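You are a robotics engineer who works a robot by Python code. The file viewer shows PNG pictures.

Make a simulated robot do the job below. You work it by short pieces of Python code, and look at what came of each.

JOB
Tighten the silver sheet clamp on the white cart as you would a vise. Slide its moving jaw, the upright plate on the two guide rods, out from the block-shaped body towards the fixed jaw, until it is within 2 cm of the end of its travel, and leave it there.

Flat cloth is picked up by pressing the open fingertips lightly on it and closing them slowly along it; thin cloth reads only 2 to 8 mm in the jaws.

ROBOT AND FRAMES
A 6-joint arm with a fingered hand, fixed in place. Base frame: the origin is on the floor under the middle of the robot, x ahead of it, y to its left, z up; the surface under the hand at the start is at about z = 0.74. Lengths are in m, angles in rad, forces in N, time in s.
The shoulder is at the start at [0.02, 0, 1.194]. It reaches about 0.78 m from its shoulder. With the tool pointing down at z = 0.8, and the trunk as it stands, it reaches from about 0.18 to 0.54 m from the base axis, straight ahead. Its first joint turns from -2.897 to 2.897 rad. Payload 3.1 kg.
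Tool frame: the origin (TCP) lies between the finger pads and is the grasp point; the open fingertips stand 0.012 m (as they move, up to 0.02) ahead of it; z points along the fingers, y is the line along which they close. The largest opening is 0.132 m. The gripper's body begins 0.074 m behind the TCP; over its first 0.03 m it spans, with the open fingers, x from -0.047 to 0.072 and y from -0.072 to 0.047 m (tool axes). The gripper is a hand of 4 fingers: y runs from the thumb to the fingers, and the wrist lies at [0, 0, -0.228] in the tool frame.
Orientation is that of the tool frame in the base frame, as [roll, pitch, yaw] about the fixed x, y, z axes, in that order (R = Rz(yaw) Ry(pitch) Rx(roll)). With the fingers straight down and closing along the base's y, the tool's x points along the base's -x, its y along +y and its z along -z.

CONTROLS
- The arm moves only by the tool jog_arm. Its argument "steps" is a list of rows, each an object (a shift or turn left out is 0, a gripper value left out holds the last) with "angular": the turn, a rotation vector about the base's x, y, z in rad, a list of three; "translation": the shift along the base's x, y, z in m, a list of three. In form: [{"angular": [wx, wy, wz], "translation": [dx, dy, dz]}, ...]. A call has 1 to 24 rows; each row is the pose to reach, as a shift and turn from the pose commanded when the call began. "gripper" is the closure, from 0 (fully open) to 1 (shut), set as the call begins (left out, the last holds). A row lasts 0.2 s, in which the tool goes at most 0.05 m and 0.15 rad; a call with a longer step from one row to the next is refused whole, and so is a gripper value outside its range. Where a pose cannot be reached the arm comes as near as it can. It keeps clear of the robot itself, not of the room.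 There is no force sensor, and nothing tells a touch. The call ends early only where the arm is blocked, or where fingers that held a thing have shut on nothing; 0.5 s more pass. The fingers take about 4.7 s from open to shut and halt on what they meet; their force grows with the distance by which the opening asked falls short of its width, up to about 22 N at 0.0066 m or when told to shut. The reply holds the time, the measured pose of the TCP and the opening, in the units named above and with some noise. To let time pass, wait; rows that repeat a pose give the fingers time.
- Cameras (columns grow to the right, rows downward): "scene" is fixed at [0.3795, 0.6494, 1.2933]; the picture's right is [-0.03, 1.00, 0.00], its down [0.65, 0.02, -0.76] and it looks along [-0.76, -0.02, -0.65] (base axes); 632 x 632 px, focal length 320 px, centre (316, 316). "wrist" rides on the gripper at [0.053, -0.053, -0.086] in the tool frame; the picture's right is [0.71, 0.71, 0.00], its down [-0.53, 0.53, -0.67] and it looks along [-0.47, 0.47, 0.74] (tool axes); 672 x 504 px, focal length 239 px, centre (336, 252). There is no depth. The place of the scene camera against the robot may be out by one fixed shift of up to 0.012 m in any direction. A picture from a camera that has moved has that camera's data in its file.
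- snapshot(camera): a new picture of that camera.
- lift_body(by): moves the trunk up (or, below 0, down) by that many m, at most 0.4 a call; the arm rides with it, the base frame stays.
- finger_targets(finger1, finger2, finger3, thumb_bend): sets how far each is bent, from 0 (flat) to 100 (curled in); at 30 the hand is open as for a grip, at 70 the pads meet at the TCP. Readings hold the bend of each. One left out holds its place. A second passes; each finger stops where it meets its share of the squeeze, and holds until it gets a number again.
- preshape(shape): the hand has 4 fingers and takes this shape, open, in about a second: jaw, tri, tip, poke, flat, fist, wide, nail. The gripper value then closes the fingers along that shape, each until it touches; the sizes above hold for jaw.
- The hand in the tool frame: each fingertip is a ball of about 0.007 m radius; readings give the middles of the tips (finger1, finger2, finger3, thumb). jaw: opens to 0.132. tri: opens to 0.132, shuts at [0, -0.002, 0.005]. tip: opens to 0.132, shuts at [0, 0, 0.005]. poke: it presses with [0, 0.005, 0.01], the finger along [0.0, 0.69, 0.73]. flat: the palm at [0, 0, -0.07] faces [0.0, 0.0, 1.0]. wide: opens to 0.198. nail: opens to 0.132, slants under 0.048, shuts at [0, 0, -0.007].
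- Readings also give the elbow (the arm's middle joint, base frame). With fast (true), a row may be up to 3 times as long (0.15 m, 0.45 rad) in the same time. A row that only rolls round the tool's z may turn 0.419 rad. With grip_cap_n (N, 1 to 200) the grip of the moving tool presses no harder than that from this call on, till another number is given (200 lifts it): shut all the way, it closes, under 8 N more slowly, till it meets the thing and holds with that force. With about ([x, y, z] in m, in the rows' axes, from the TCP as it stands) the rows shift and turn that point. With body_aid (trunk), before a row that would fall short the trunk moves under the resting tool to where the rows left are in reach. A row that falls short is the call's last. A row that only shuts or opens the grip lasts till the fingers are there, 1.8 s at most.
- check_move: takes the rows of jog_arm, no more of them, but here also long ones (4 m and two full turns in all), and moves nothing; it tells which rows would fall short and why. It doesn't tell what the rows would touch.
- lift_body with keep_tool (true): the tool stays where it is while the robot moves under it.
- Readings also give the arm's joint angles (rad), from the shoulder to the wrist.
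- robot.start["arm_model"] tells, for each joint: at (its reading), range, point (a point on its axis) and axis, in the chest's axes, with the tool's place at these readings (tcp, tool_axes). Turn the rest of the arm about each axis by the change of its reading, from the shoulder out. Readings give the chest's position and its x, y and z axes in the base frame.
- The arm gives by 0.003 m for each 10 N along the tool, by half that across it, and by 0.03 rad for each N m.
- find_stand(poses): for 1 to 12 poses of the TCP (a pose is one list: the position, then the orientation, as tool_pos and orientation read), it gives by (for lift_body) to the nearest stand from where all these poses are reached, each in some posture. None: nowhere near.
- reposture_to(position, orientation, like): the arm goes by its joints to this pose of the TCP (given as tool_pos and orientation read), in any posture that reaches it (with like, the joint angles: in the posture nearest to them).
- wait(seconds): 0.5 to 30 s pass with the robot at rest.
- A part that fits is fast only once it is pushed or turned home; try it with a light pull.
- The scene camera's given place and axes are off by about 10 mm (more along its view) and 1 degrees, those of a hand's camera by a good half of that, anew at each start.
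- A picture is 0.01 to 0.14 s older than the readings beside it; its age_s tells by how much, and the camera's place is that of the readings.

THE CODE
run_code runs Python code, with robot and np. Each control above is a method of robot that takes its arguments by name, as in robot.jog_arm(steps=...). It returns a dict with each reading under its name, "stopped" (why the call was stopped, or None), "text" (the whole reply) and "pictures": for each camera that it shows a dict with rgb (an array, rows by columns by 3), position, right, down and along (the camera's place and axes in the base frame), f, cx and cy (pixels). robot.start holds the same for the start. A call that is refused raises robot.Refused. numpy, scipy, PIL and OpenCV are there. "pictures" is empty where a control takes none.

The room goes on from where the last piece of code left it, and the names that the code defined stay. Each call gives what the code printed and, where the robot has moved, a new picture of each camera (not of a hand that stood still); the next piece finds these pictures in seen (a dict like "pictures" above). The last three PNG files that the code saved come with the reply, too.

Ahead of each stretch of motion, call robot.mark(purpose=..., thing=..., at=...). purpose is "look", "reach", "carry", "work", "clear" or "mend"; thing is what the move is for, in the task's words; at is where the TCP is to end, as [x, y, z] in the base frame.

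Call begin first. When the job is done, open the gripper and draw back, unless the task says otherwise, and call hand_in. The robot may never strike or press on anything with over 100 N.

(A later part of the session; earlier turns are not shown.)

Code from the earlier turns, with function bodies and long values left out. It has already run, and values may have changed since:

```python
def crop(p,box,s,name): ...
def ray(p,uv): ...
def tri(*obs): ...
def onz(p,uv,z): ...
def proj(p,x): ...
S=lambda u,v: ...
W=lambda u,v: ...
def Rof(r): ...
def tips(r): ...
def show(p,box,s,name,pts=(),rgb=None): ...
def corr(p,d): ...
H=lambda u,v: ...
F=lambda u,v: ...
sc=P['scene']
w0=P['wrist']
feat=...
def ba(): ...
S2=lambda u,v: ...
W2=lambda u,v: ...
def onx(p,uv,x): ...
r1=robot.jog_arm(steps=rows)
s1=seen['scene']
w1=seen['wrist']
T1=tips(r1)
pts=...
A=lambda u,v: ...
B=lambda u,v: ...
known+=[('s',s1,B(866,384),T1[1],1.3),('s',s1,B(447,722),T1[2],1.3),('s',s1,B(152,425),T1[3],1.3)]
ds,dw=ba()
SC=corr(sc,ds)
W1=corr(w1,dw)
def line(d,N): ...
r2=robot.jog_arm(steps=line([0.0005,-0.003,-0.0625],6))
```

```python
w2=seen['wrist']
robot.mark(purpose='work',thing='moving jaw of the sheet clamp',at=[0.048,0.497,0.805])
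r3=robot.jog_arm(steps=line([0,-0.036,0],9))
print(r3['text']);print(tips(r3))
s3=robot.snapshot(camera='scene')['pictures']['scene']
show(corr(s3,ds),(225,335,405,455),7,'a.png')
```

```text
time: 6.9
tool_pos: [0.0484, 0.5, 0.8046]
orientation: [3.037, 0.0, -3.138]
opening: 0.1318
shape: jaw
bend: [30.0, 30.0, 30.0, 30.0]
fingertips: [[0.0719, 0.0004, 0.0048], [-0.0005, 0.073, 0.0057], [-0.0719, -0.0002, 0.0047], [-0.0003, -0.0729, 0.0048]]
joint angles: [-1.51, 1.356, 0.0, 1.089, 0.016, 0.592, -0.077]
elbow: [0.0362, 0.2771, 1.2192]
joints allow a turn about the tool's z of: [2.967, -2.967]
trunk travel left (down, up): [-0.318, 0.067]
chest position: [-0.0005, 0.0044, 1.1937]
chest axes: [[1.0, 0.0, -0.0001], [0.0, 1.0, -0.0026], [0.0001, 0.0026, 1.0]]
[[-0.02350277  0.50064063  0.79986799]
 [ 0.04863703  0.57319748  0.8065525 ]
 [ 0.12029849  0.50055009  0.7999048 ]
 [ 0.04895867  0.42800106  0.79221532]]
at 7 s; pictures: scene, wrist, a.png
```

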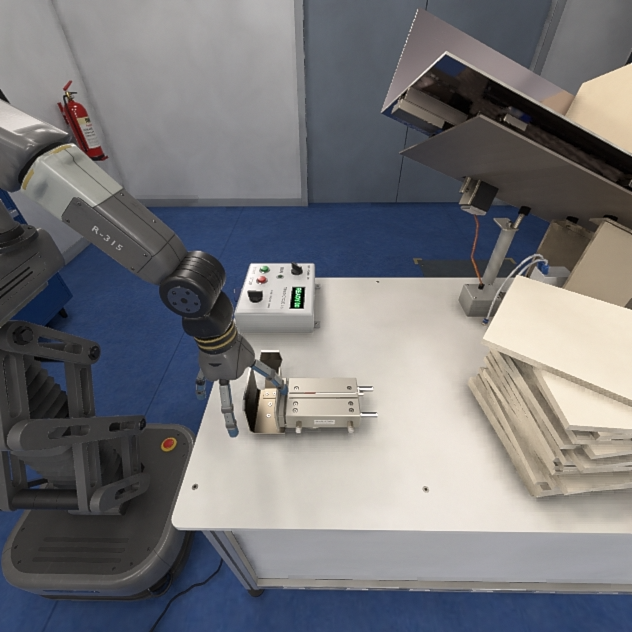

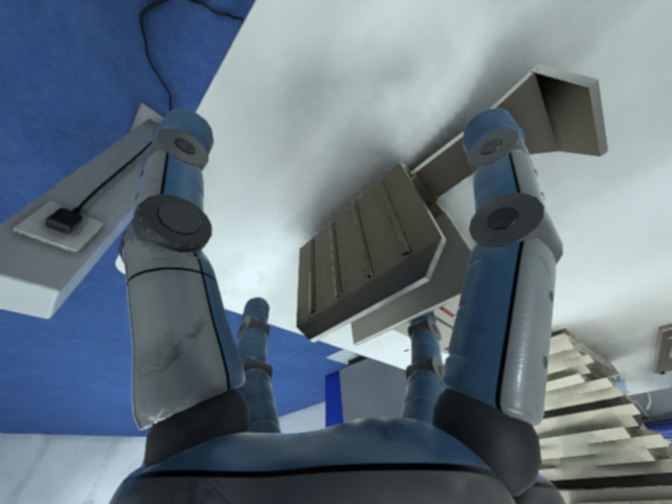

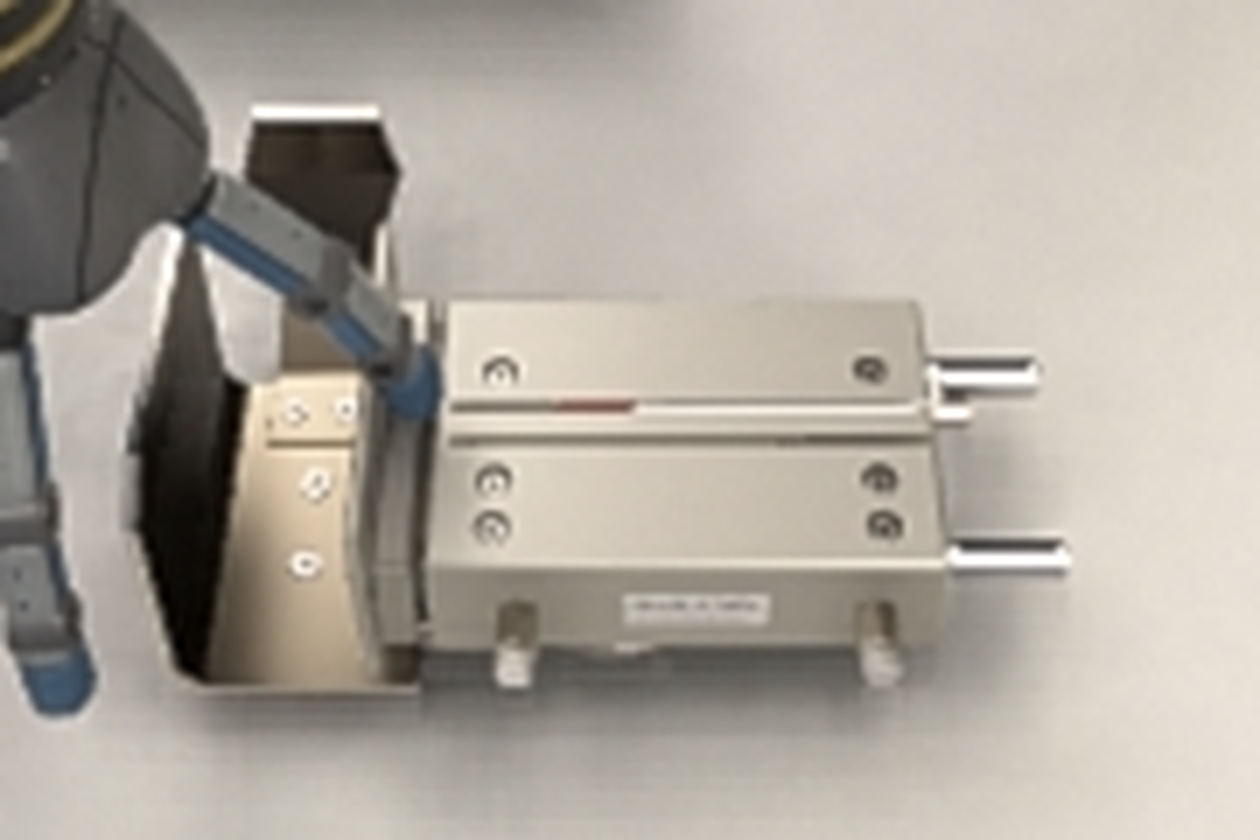

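```python
C=lambda u,v:(225+u/7,335+v/7)
for a,b in [((445,372),(500,373)),((437,527),(491,527)),((815,373),(870,370)),((833,528),(885,525))]:
    p,q=onz(SC,S(*a),.7953),onz(SC,C(*b),.7953);print(p,q,(q-p).round(4))
w3=seen['wrist']
base=np.array([[0.0021,0.5872,0.8152],[0.0939,0.5869,0.8159],[0.015,0.5366,0.8307],[0.0808,0.5362,0.8306]])
show(corr(w2,dw),(265,135,505,365),5,'a.png',base)
show(corr(w3,dw),(265,135,505,365),5,'b.png',base+[0,-.022,0])
```

```text
[0.0327 0.6166 0.7953] [0.0331 0.5948 0.7953] [ 0.0004 -0.0218  0.    ]
[0.0778 0.6161 0.7953] [0.0779 0.5953 0.7953] [ 0.0001 -0.0208  0.    ]
[0.0324 0.7111 0.7953] [0.0316 0.6895 0.7953] [-0.0008 -0.0216  0.    ]
[0.0773 0.7112 0.7953] [0.0767 0.6901 0.7953] [-0.0006 -0.0211  0.    ]
at 7 s; pictures: a.png, b.png
```

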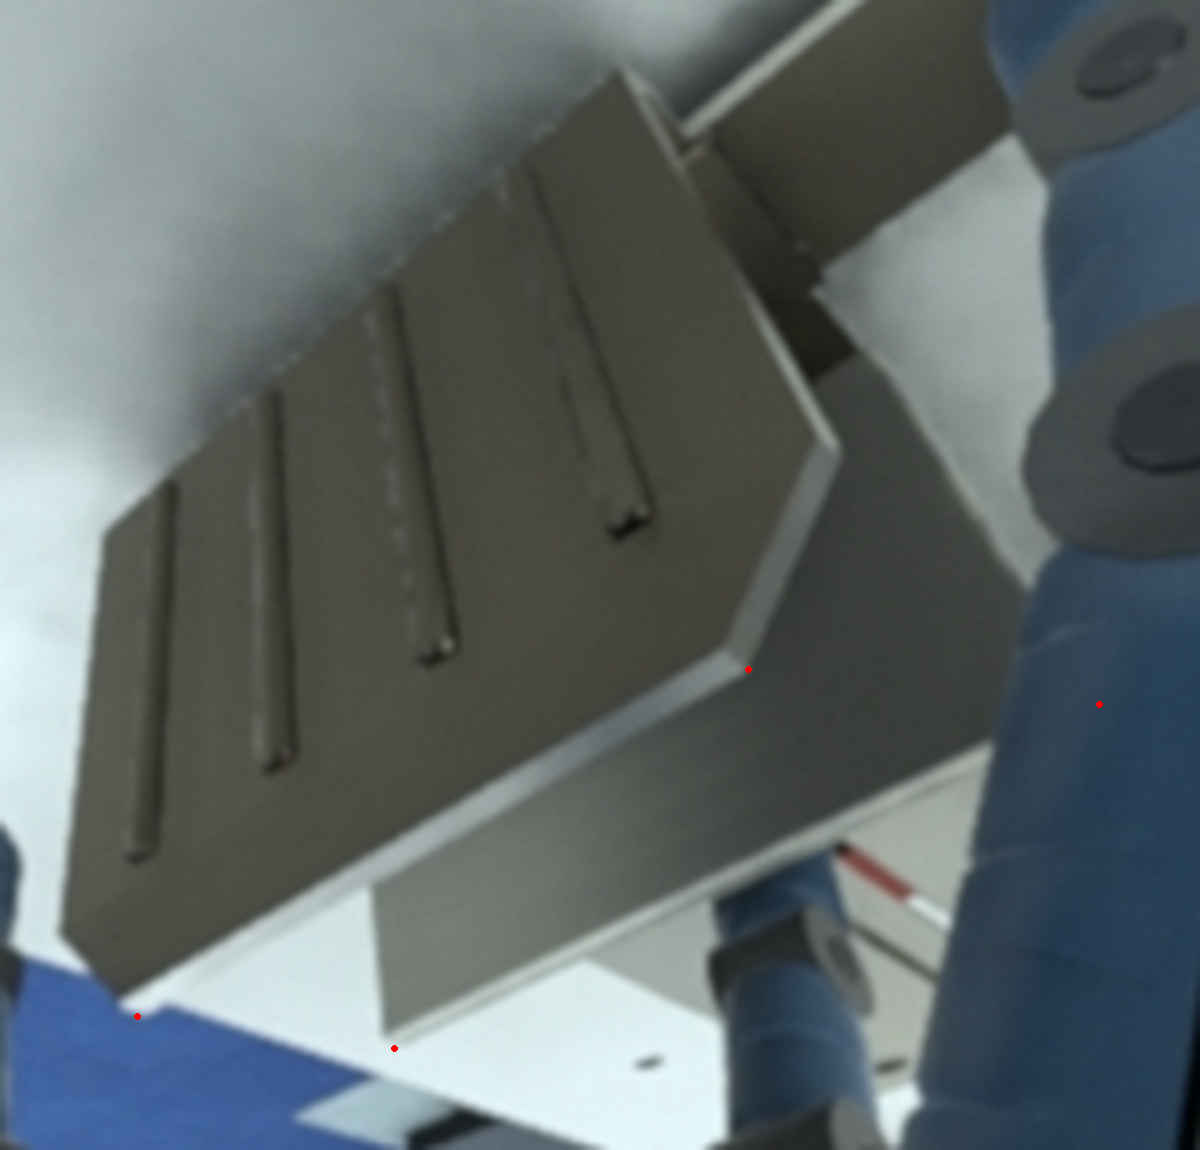

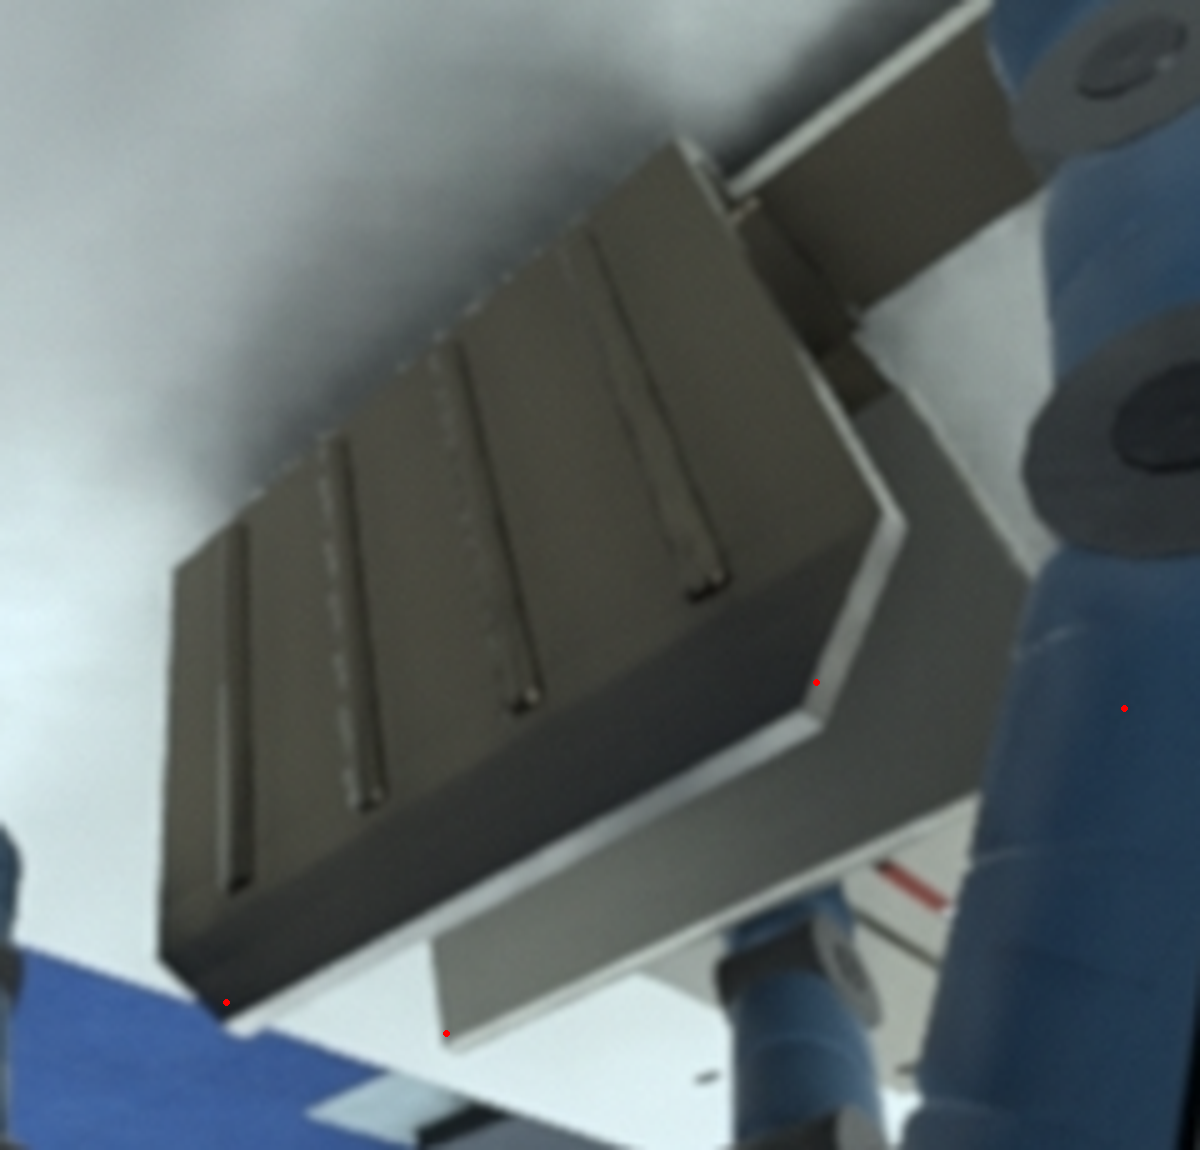

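```python
robot.mark(purpose='mend',thing='jaws of the sheet clamp',at=[0.048,0.540,0.814])
r4=robot.jog_arm(steps=line([-0.0005,0.0425,0.009],6))
print(r4['text'])
r5=robot.preshape(shape='tip')
print(r5['text']);print(tips(r5))
s5=robot.snapshot(camera='scene')['pictures']['scene'];w5=robot.snapshot(camera='wrist')['pictures']['wrist']
show(corr(s5,ds),(225,335,405,455),7,'a.png')
show(corr(w5,dw),(215,95,505,365),4,'b.png',base+[0,-.0213,0])
```

```text
time: 8.4
tool_pos: [0.0482, 0.539, 0.813]
orientation: [3.045, -0.002, -3.139]
opening: 0.1314
shape: jaw
bend: [30.0, 30.0, 30.0, 30.0]
fingertips: [[0.0719, 0.0004, 0.0048], [0.0, 0.0715, 0.005], [-0.0719, -0.0002, 0.0047], [-0.0003, -0.0729, 0.0048]]
joint angles: [-1.515, 1.539, 0.0, 0.642, 0.01, 0.864, -0.065]
elbow: [0.0339, 0.2737, 1.1698]
joints allow a turn about the tool's z of: [2.967, -2.967]
trunk travel left (down, up): [-0.318, 0.067]
chest position: [-0.0004, 0.0042, 1.1936]
chest axes: [[1.0, 0.0, -0.0001], [0.0, 1.0, -0.0023], [0.0001, 0.0023, 1.0]]
time: 9.3
tool_pos: [0.0483, 0.5392, 0.8132]
orientation: [3.045, -0.002, -3.139]
opening: 0.1316
shape: tip
bend: [6.0, 30.0, 6.0, 23.0]
fingertips: [[0.0963, 0.0, -0.0086], [0.0, 0.0715, 0.005], [-0.0955, -0.0004, -0.0086], [-0.0003, -0.0729, 0.0048]]
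joint angles: [-1.515, 1.538, 0.0, 0.646, 0.01, 0.86, -0.066]
elbow: [0.0357, 0.2734, 1.1694]
trunk travel left (down, up): [-0.318, 0.067]
chest position: [-0.0004, 0.0042, 1.1936]
chest axes: [[1.0, 0.0, -0.0002], [0.0, 1.0, -0.0023], [0.0002, 0.0023, 1.0]]
[[-0.04798021  0.53812097  0.82195249]
 [ 0.04811808  0.61084869  0.81511894]
 [ 0.14381971  0.5382201   0.82153032]
 [ 0.0487633   0.4671037   0.80139114]]
at 9 s; pictures: scene, wrist, a.png, b.png
```

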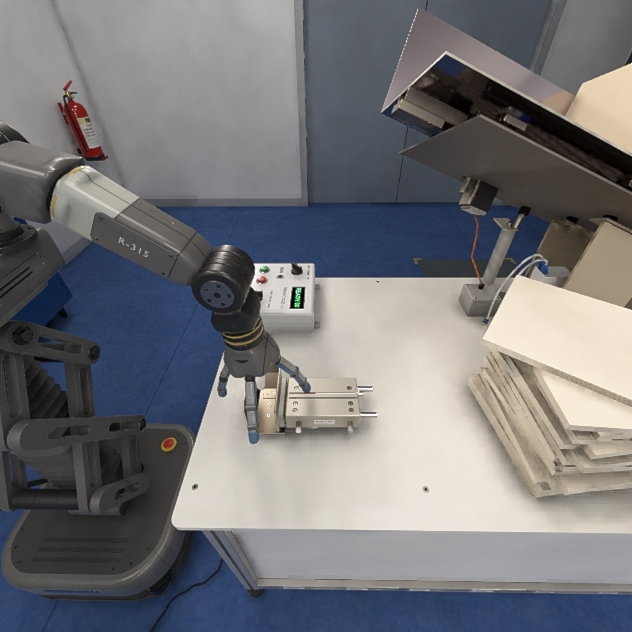

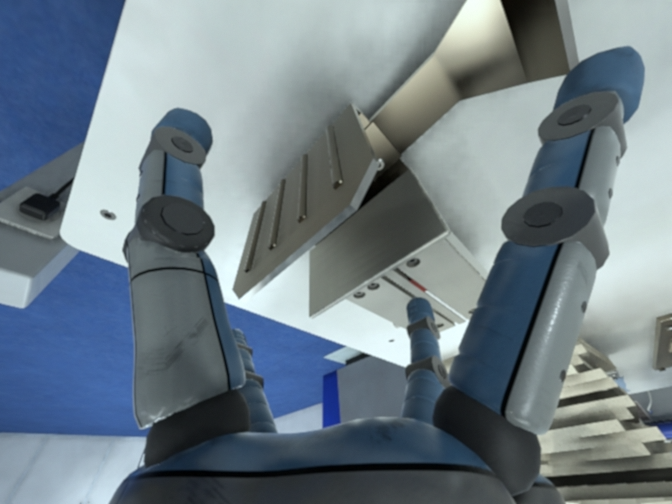

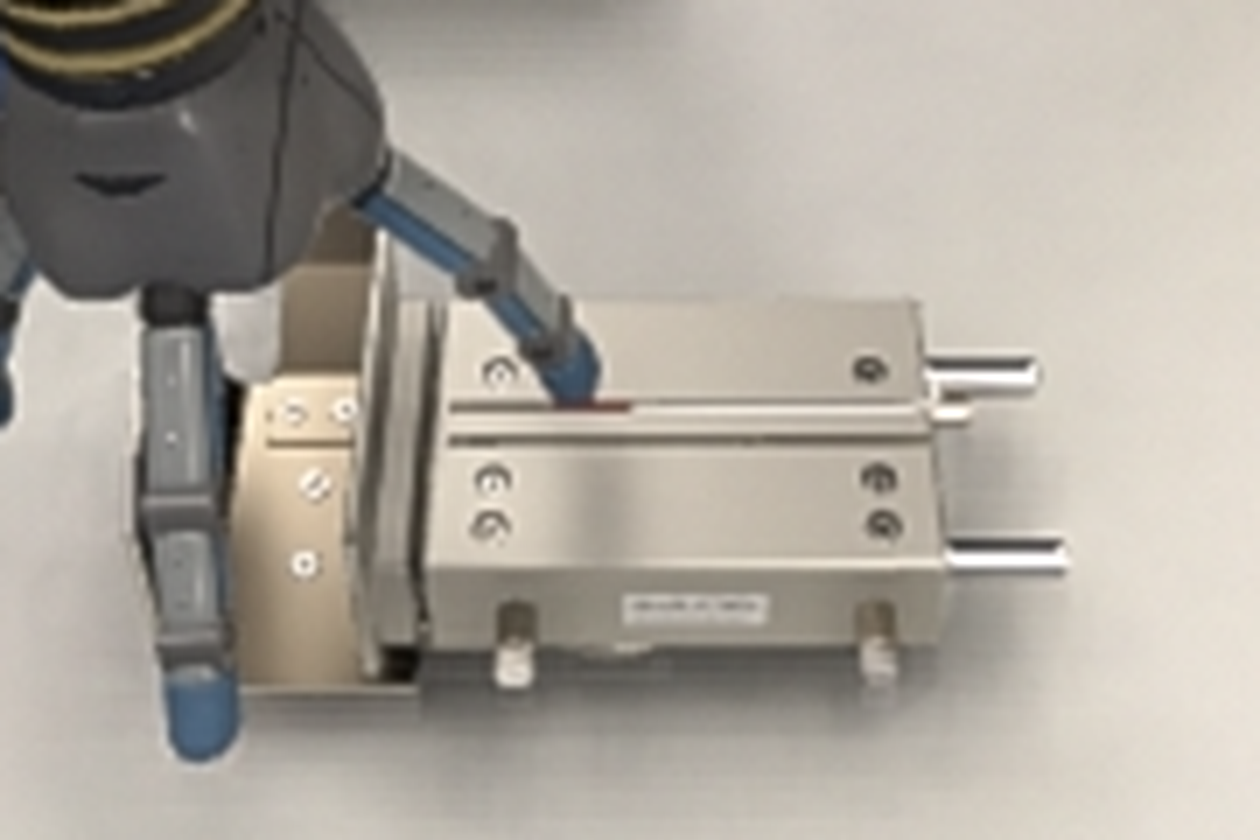

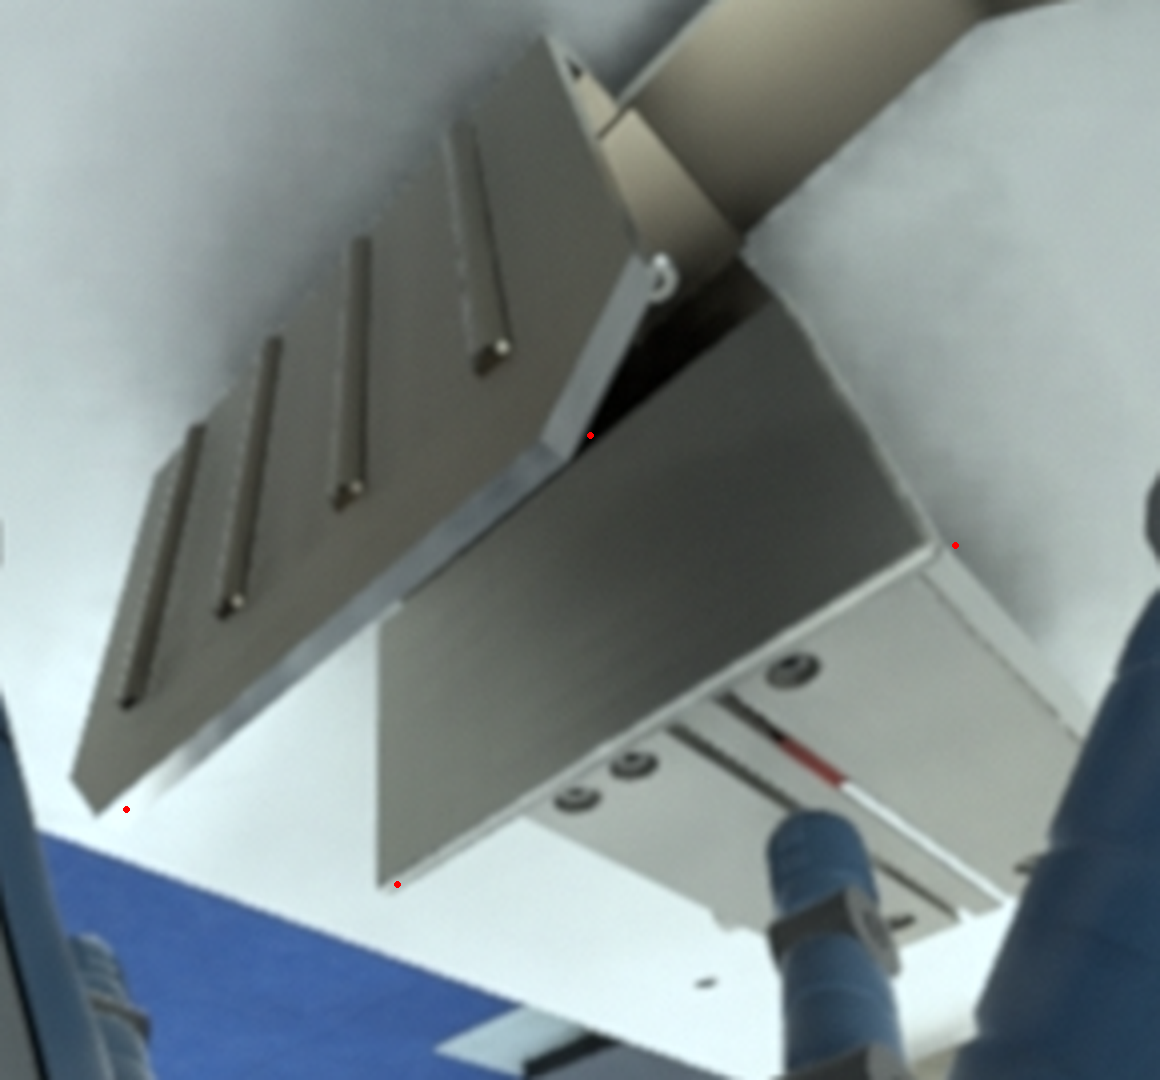

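```python
robot.mark(purpose='work',thing='moving jaw of the sheet clamp',at=[0.048,0.539,0.813])
r6=robot.jog_arm(steps=[{'translation':[0,0,0]}]*3,gripper=0.92)
print(r6['text']);print(tips(r6))
```

```text
time: 12.0
tool_pos: [0.0484, 0.5385, 0.8128]
orientation: [3.047, -0.002, -3.139]
opening: 0.0143
shape: tip
bend: [20.0, 75.0, 20.0, 64.0]
fingertips: [[0.082, 0.0003, 0.001], [-0.0002, 0.0007, -0.0013], [-0.0828, -0.0001, 0.0018], [-0.0004, -0.0143, 0.0019]]
joint angles: [-1.515, 1.539, 0.0, 0.646, 0.01, 0.86, -0.066]
elbow: [0.0369, 0.2723, 1.1674]
joints allow a turn about the tool's z of: [2.967, -2.967]
trunk travel left (down, up): [-0.318, 0.067]
chest position: [-0.0004, 0.0039, 1.1936]
chest axes: [[1.0, 0.0, -0.0002], [0.0, 1.0, -0.0021], [0.0002, 0.0021, 1.0]]
[[-0.03360251  0.53868051  0.81199681]
 [ 0.04860123  0.53907461  0.8141599 ]
 [ 0.13119577  0.53878512  0.81083301]
 [ 0.04882996  0.52444445  0.80955704]]
at 12 s; pictures: scene, wrist
```

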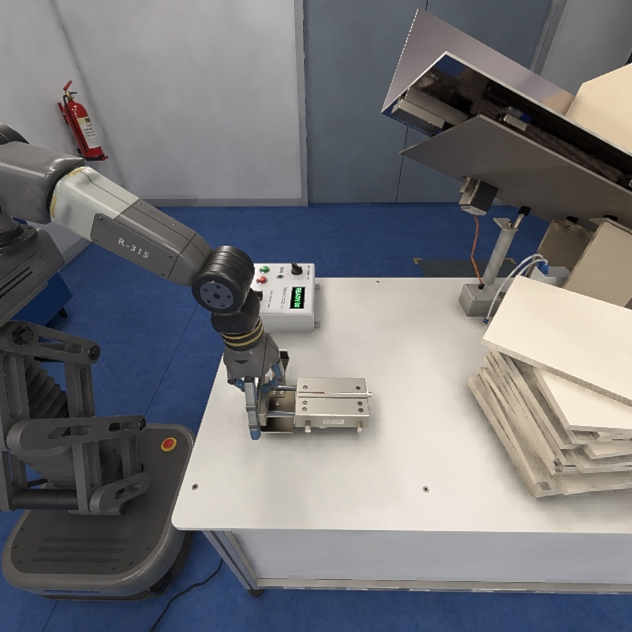

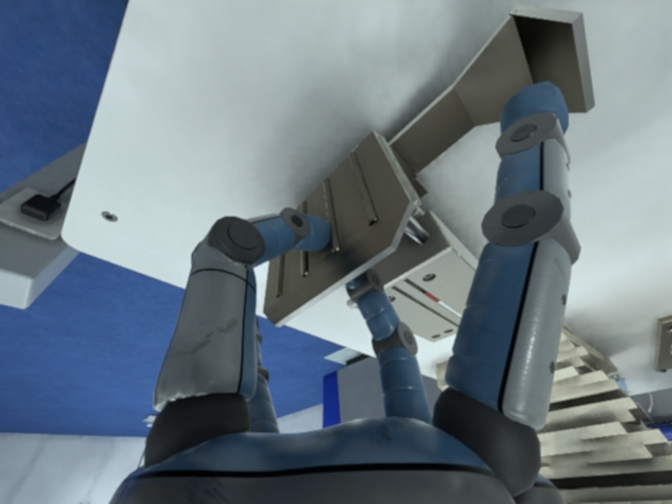

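```python
s6=seen['scene'];w6=seen['wrist']
show(corr(s6,ds),(225,335,405,455),7,'a.png')
show(corr(w6,dw),(250,110,500,360),5,'b.png')
```

```text
at 12 s; pictures: a.png, b.png
```

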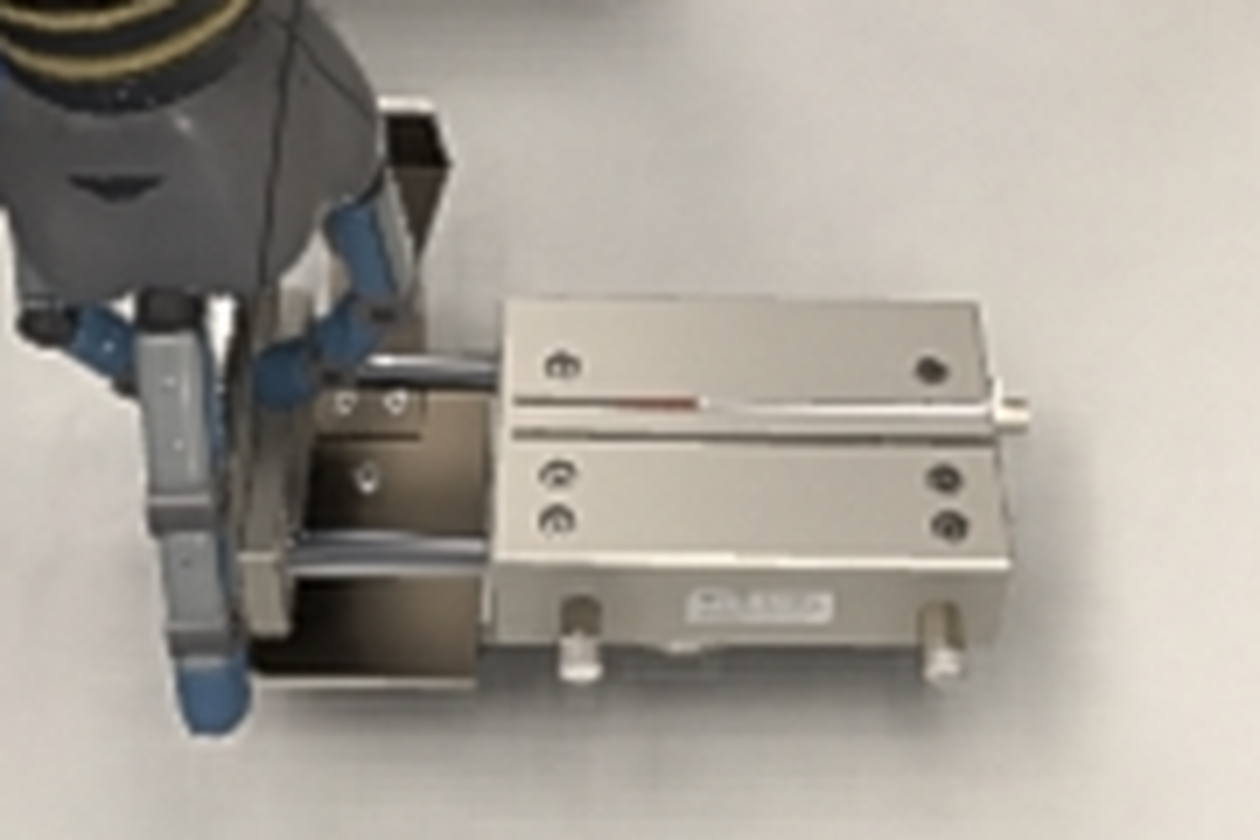

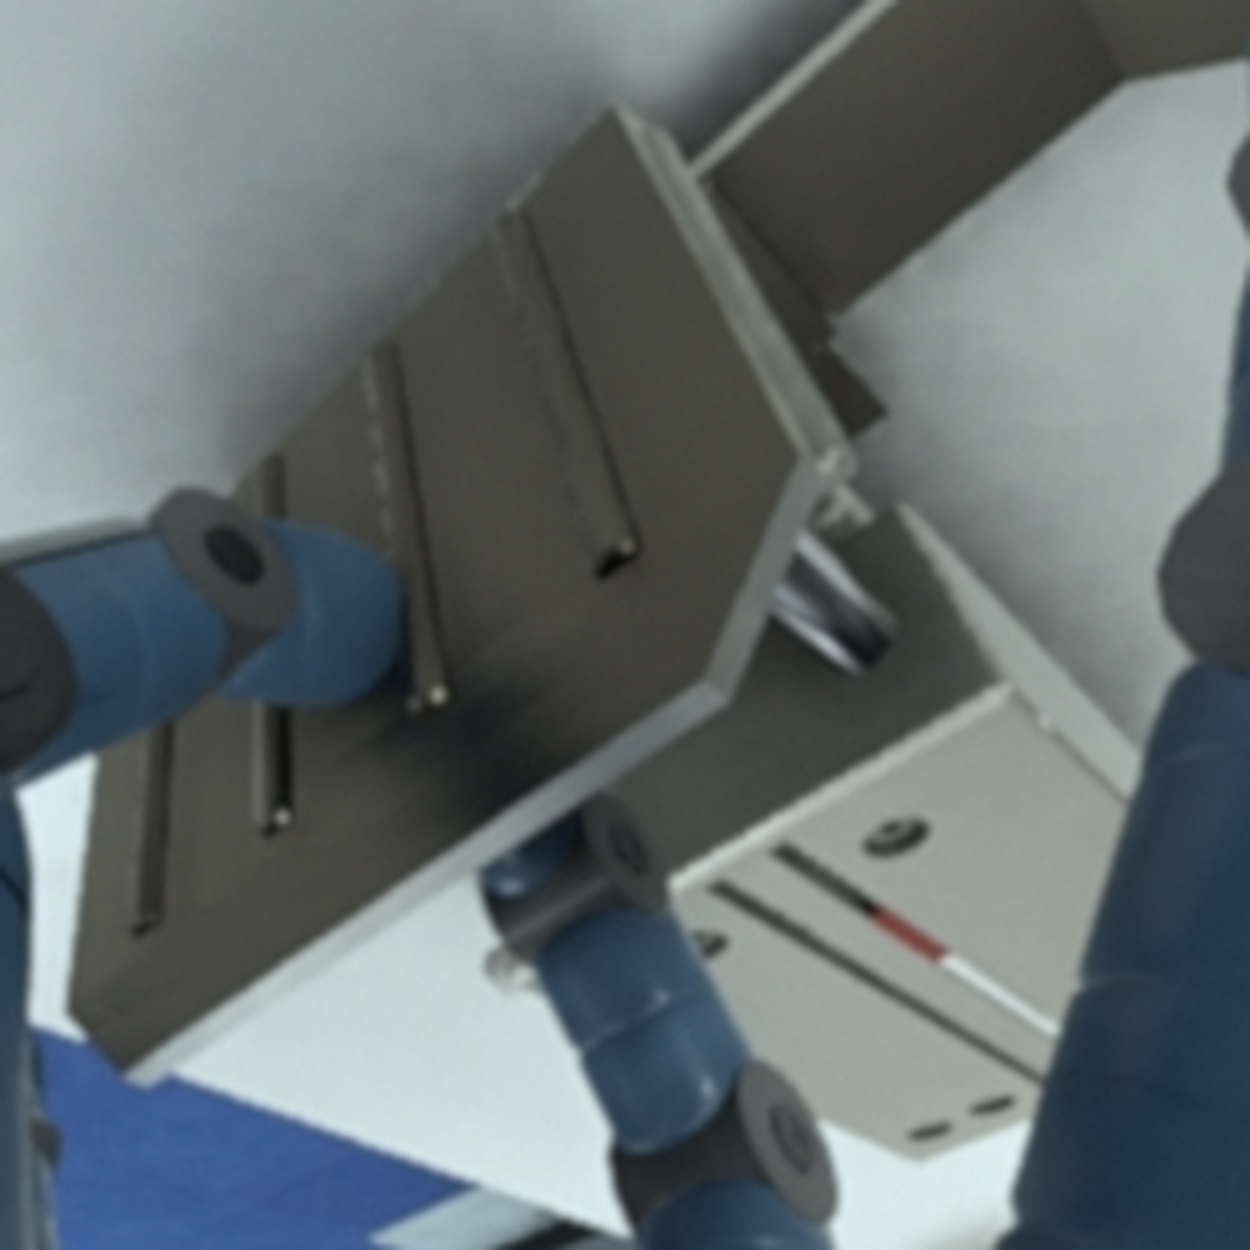

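```python
robot.mark(purpose='clear',thing='sheet clamp',at=[0.048,0.49,0.95])
rows=[{'translation':[0,0,0]}];N=9
for i in range(1,N+1):
    t=i/N;s=t*t*(3-2*t)
    rows.append({'translation':[0,-0.05*s**3,0.137*s]})
r7=robot.jog_arm(steps=rows,gripper=0.0)
print(r7['text']);print(tips(r7))
s7=robot.snapshot(camera='scene')['pictures']['scene'];w7=robot.snapshot(camera='wrist')['pictures']['wrist']
show(corr(s7,ds),(225,335,405,455),7,'a.png')
show(corr(w7,dw),(290,90,490,290),6,'b.png')
```

```text
time: 15.6
tool_pos: [0.0473, 0.4897, 0.9499]
orientation: [3.041, -0.003, -3.136]
opening: 0.1321
shape: tip
bend: [9.0, 30.0, 8.0, 30.0]
fingertips: [[0.0918, 0.0, -0.0057], [0.0002, 0.0728, 0.0062], [-0.0929, 0.0005, -0.0067], [0.0, -0.0733, 0.005]]
joint angles: [-1.511, 0.929, 0.0, 1.358, 0.012, 0.754, -0.072]
elbow: [0.0344, 0.2423, 1.3332]
joints allow a turn about the tool's z of: [2.967, -2.967]
trunk travel left (down, up): [-0.318, 0.067]
chest position: [-0.0005, 0.0038, 1.1936]
chest axes: [[1.0, 0.0, -0.0001], [0.0, 1.0, -0.002], [0.0001, 0.002, 1.0]]
[[-0.04447794  0.48861429  0.95584656]
 [ 0.04669486  0.56275236  0.95104274]
 [ 0.14021926  0.49004431  0.95633761]
 [ 0.04766805  0.41727359  0.93756432]]
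at 16 s; pictures: scene, wrist, a.png, b.png
```

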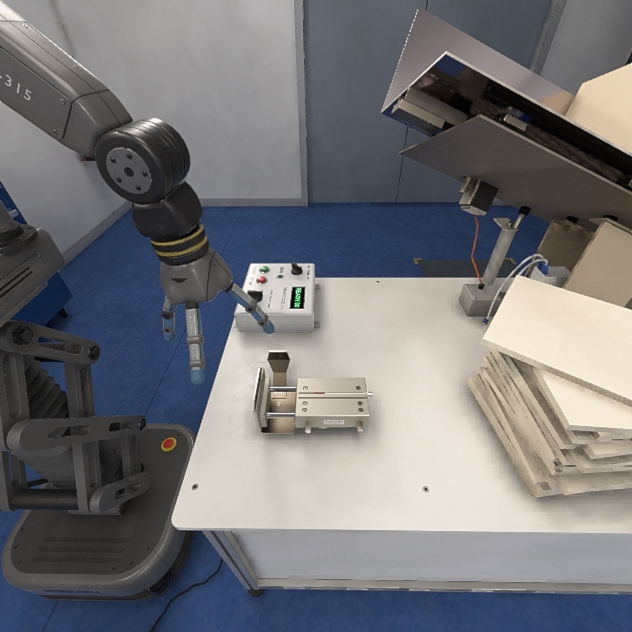

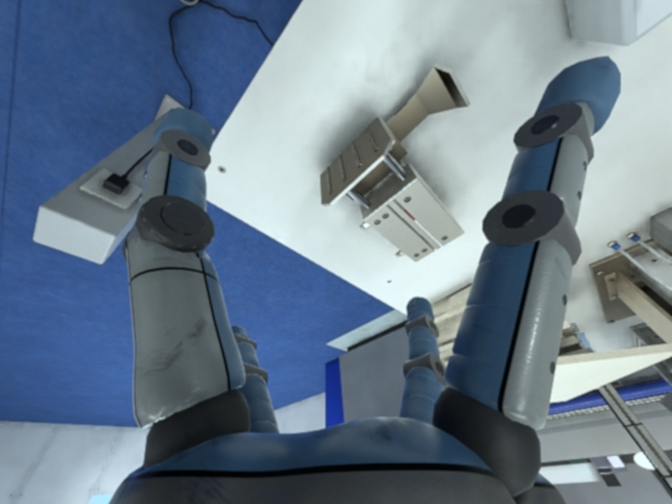

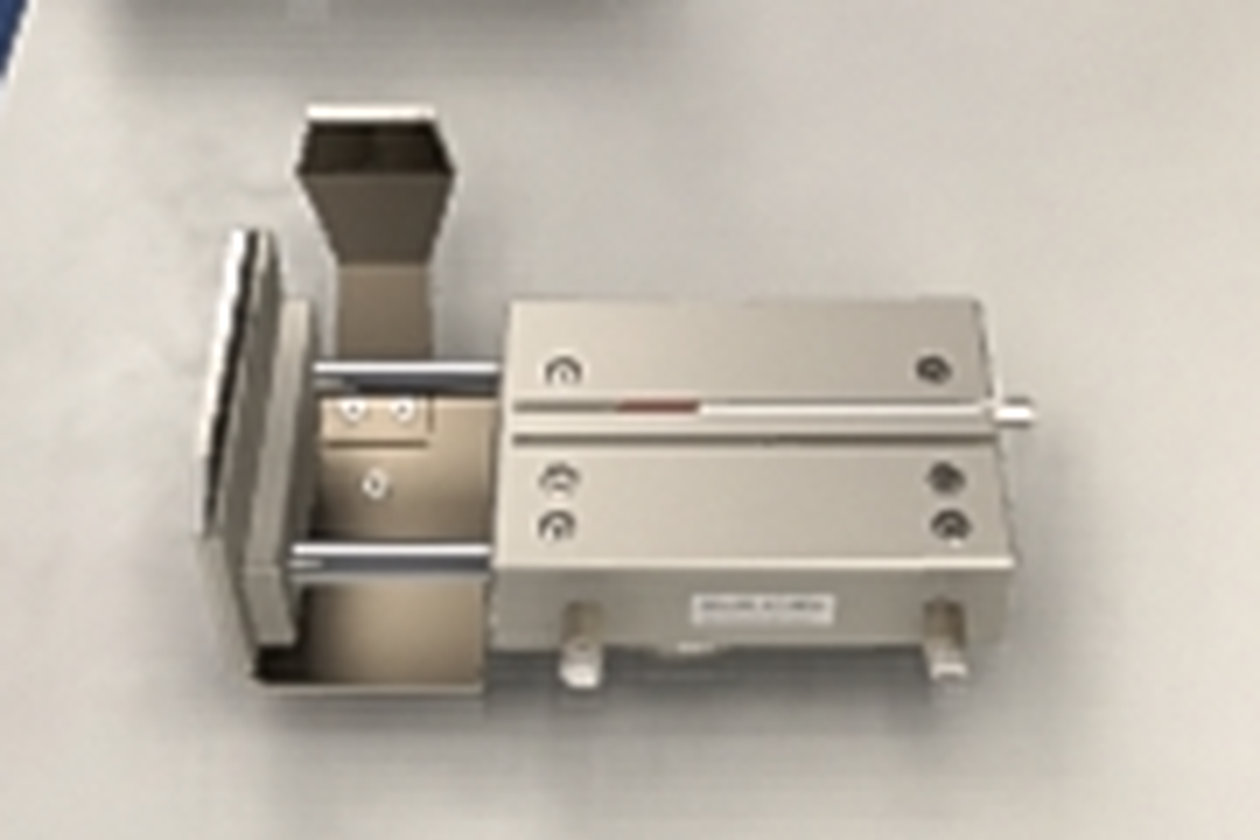

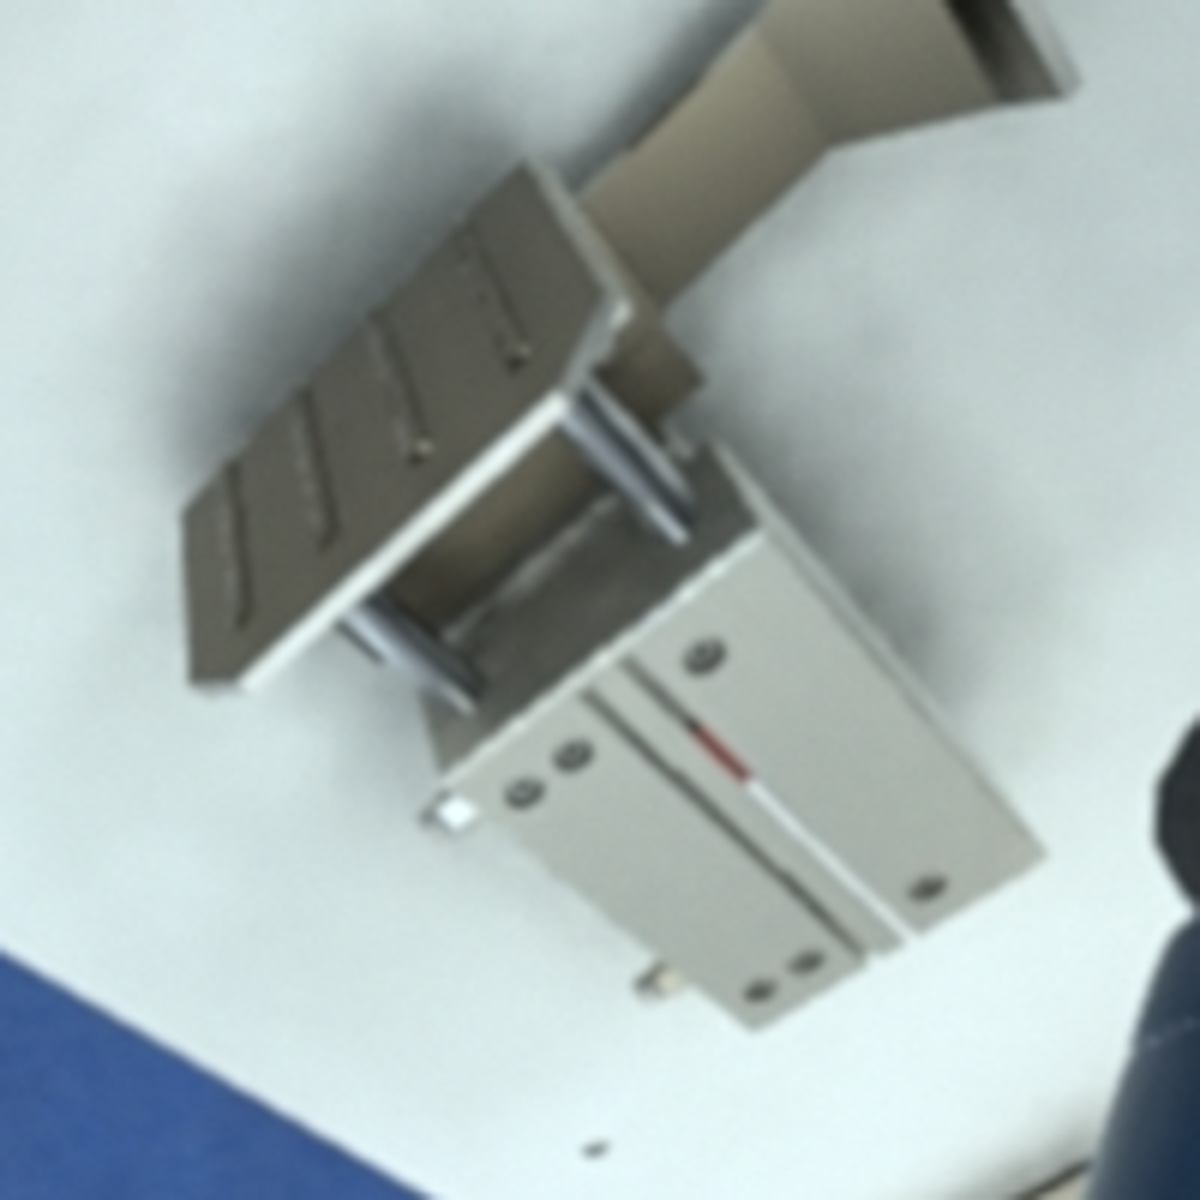

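```python
for a,b in [((445,372),(563,373)),((833,528),(950,525))]:
    print('clamp shift',(onz(SC,C(*b),.7953)-onz(SC,S(*a),.7953)).round(4))
m=onz(SC,C(264,232),.8155);f=onz(SC,C(241,230),.831)
print('moving',m,'fixed',f,'centre to centre',round(m[1]-f[1],4))
```

```text
clamp shift [ 0.0003 -0.0057  0.    ]
clamp shift [-0.0007 -0.0054  0.    ]
moving [0.004  0.5326 0.8155] fixed [0.0162 0.5303 0.831 ] centre to centre 0.0023
at 16 s; pictures: none, as the robot has not moved
```

Request:
hand_in()

```text
Handed in.
```

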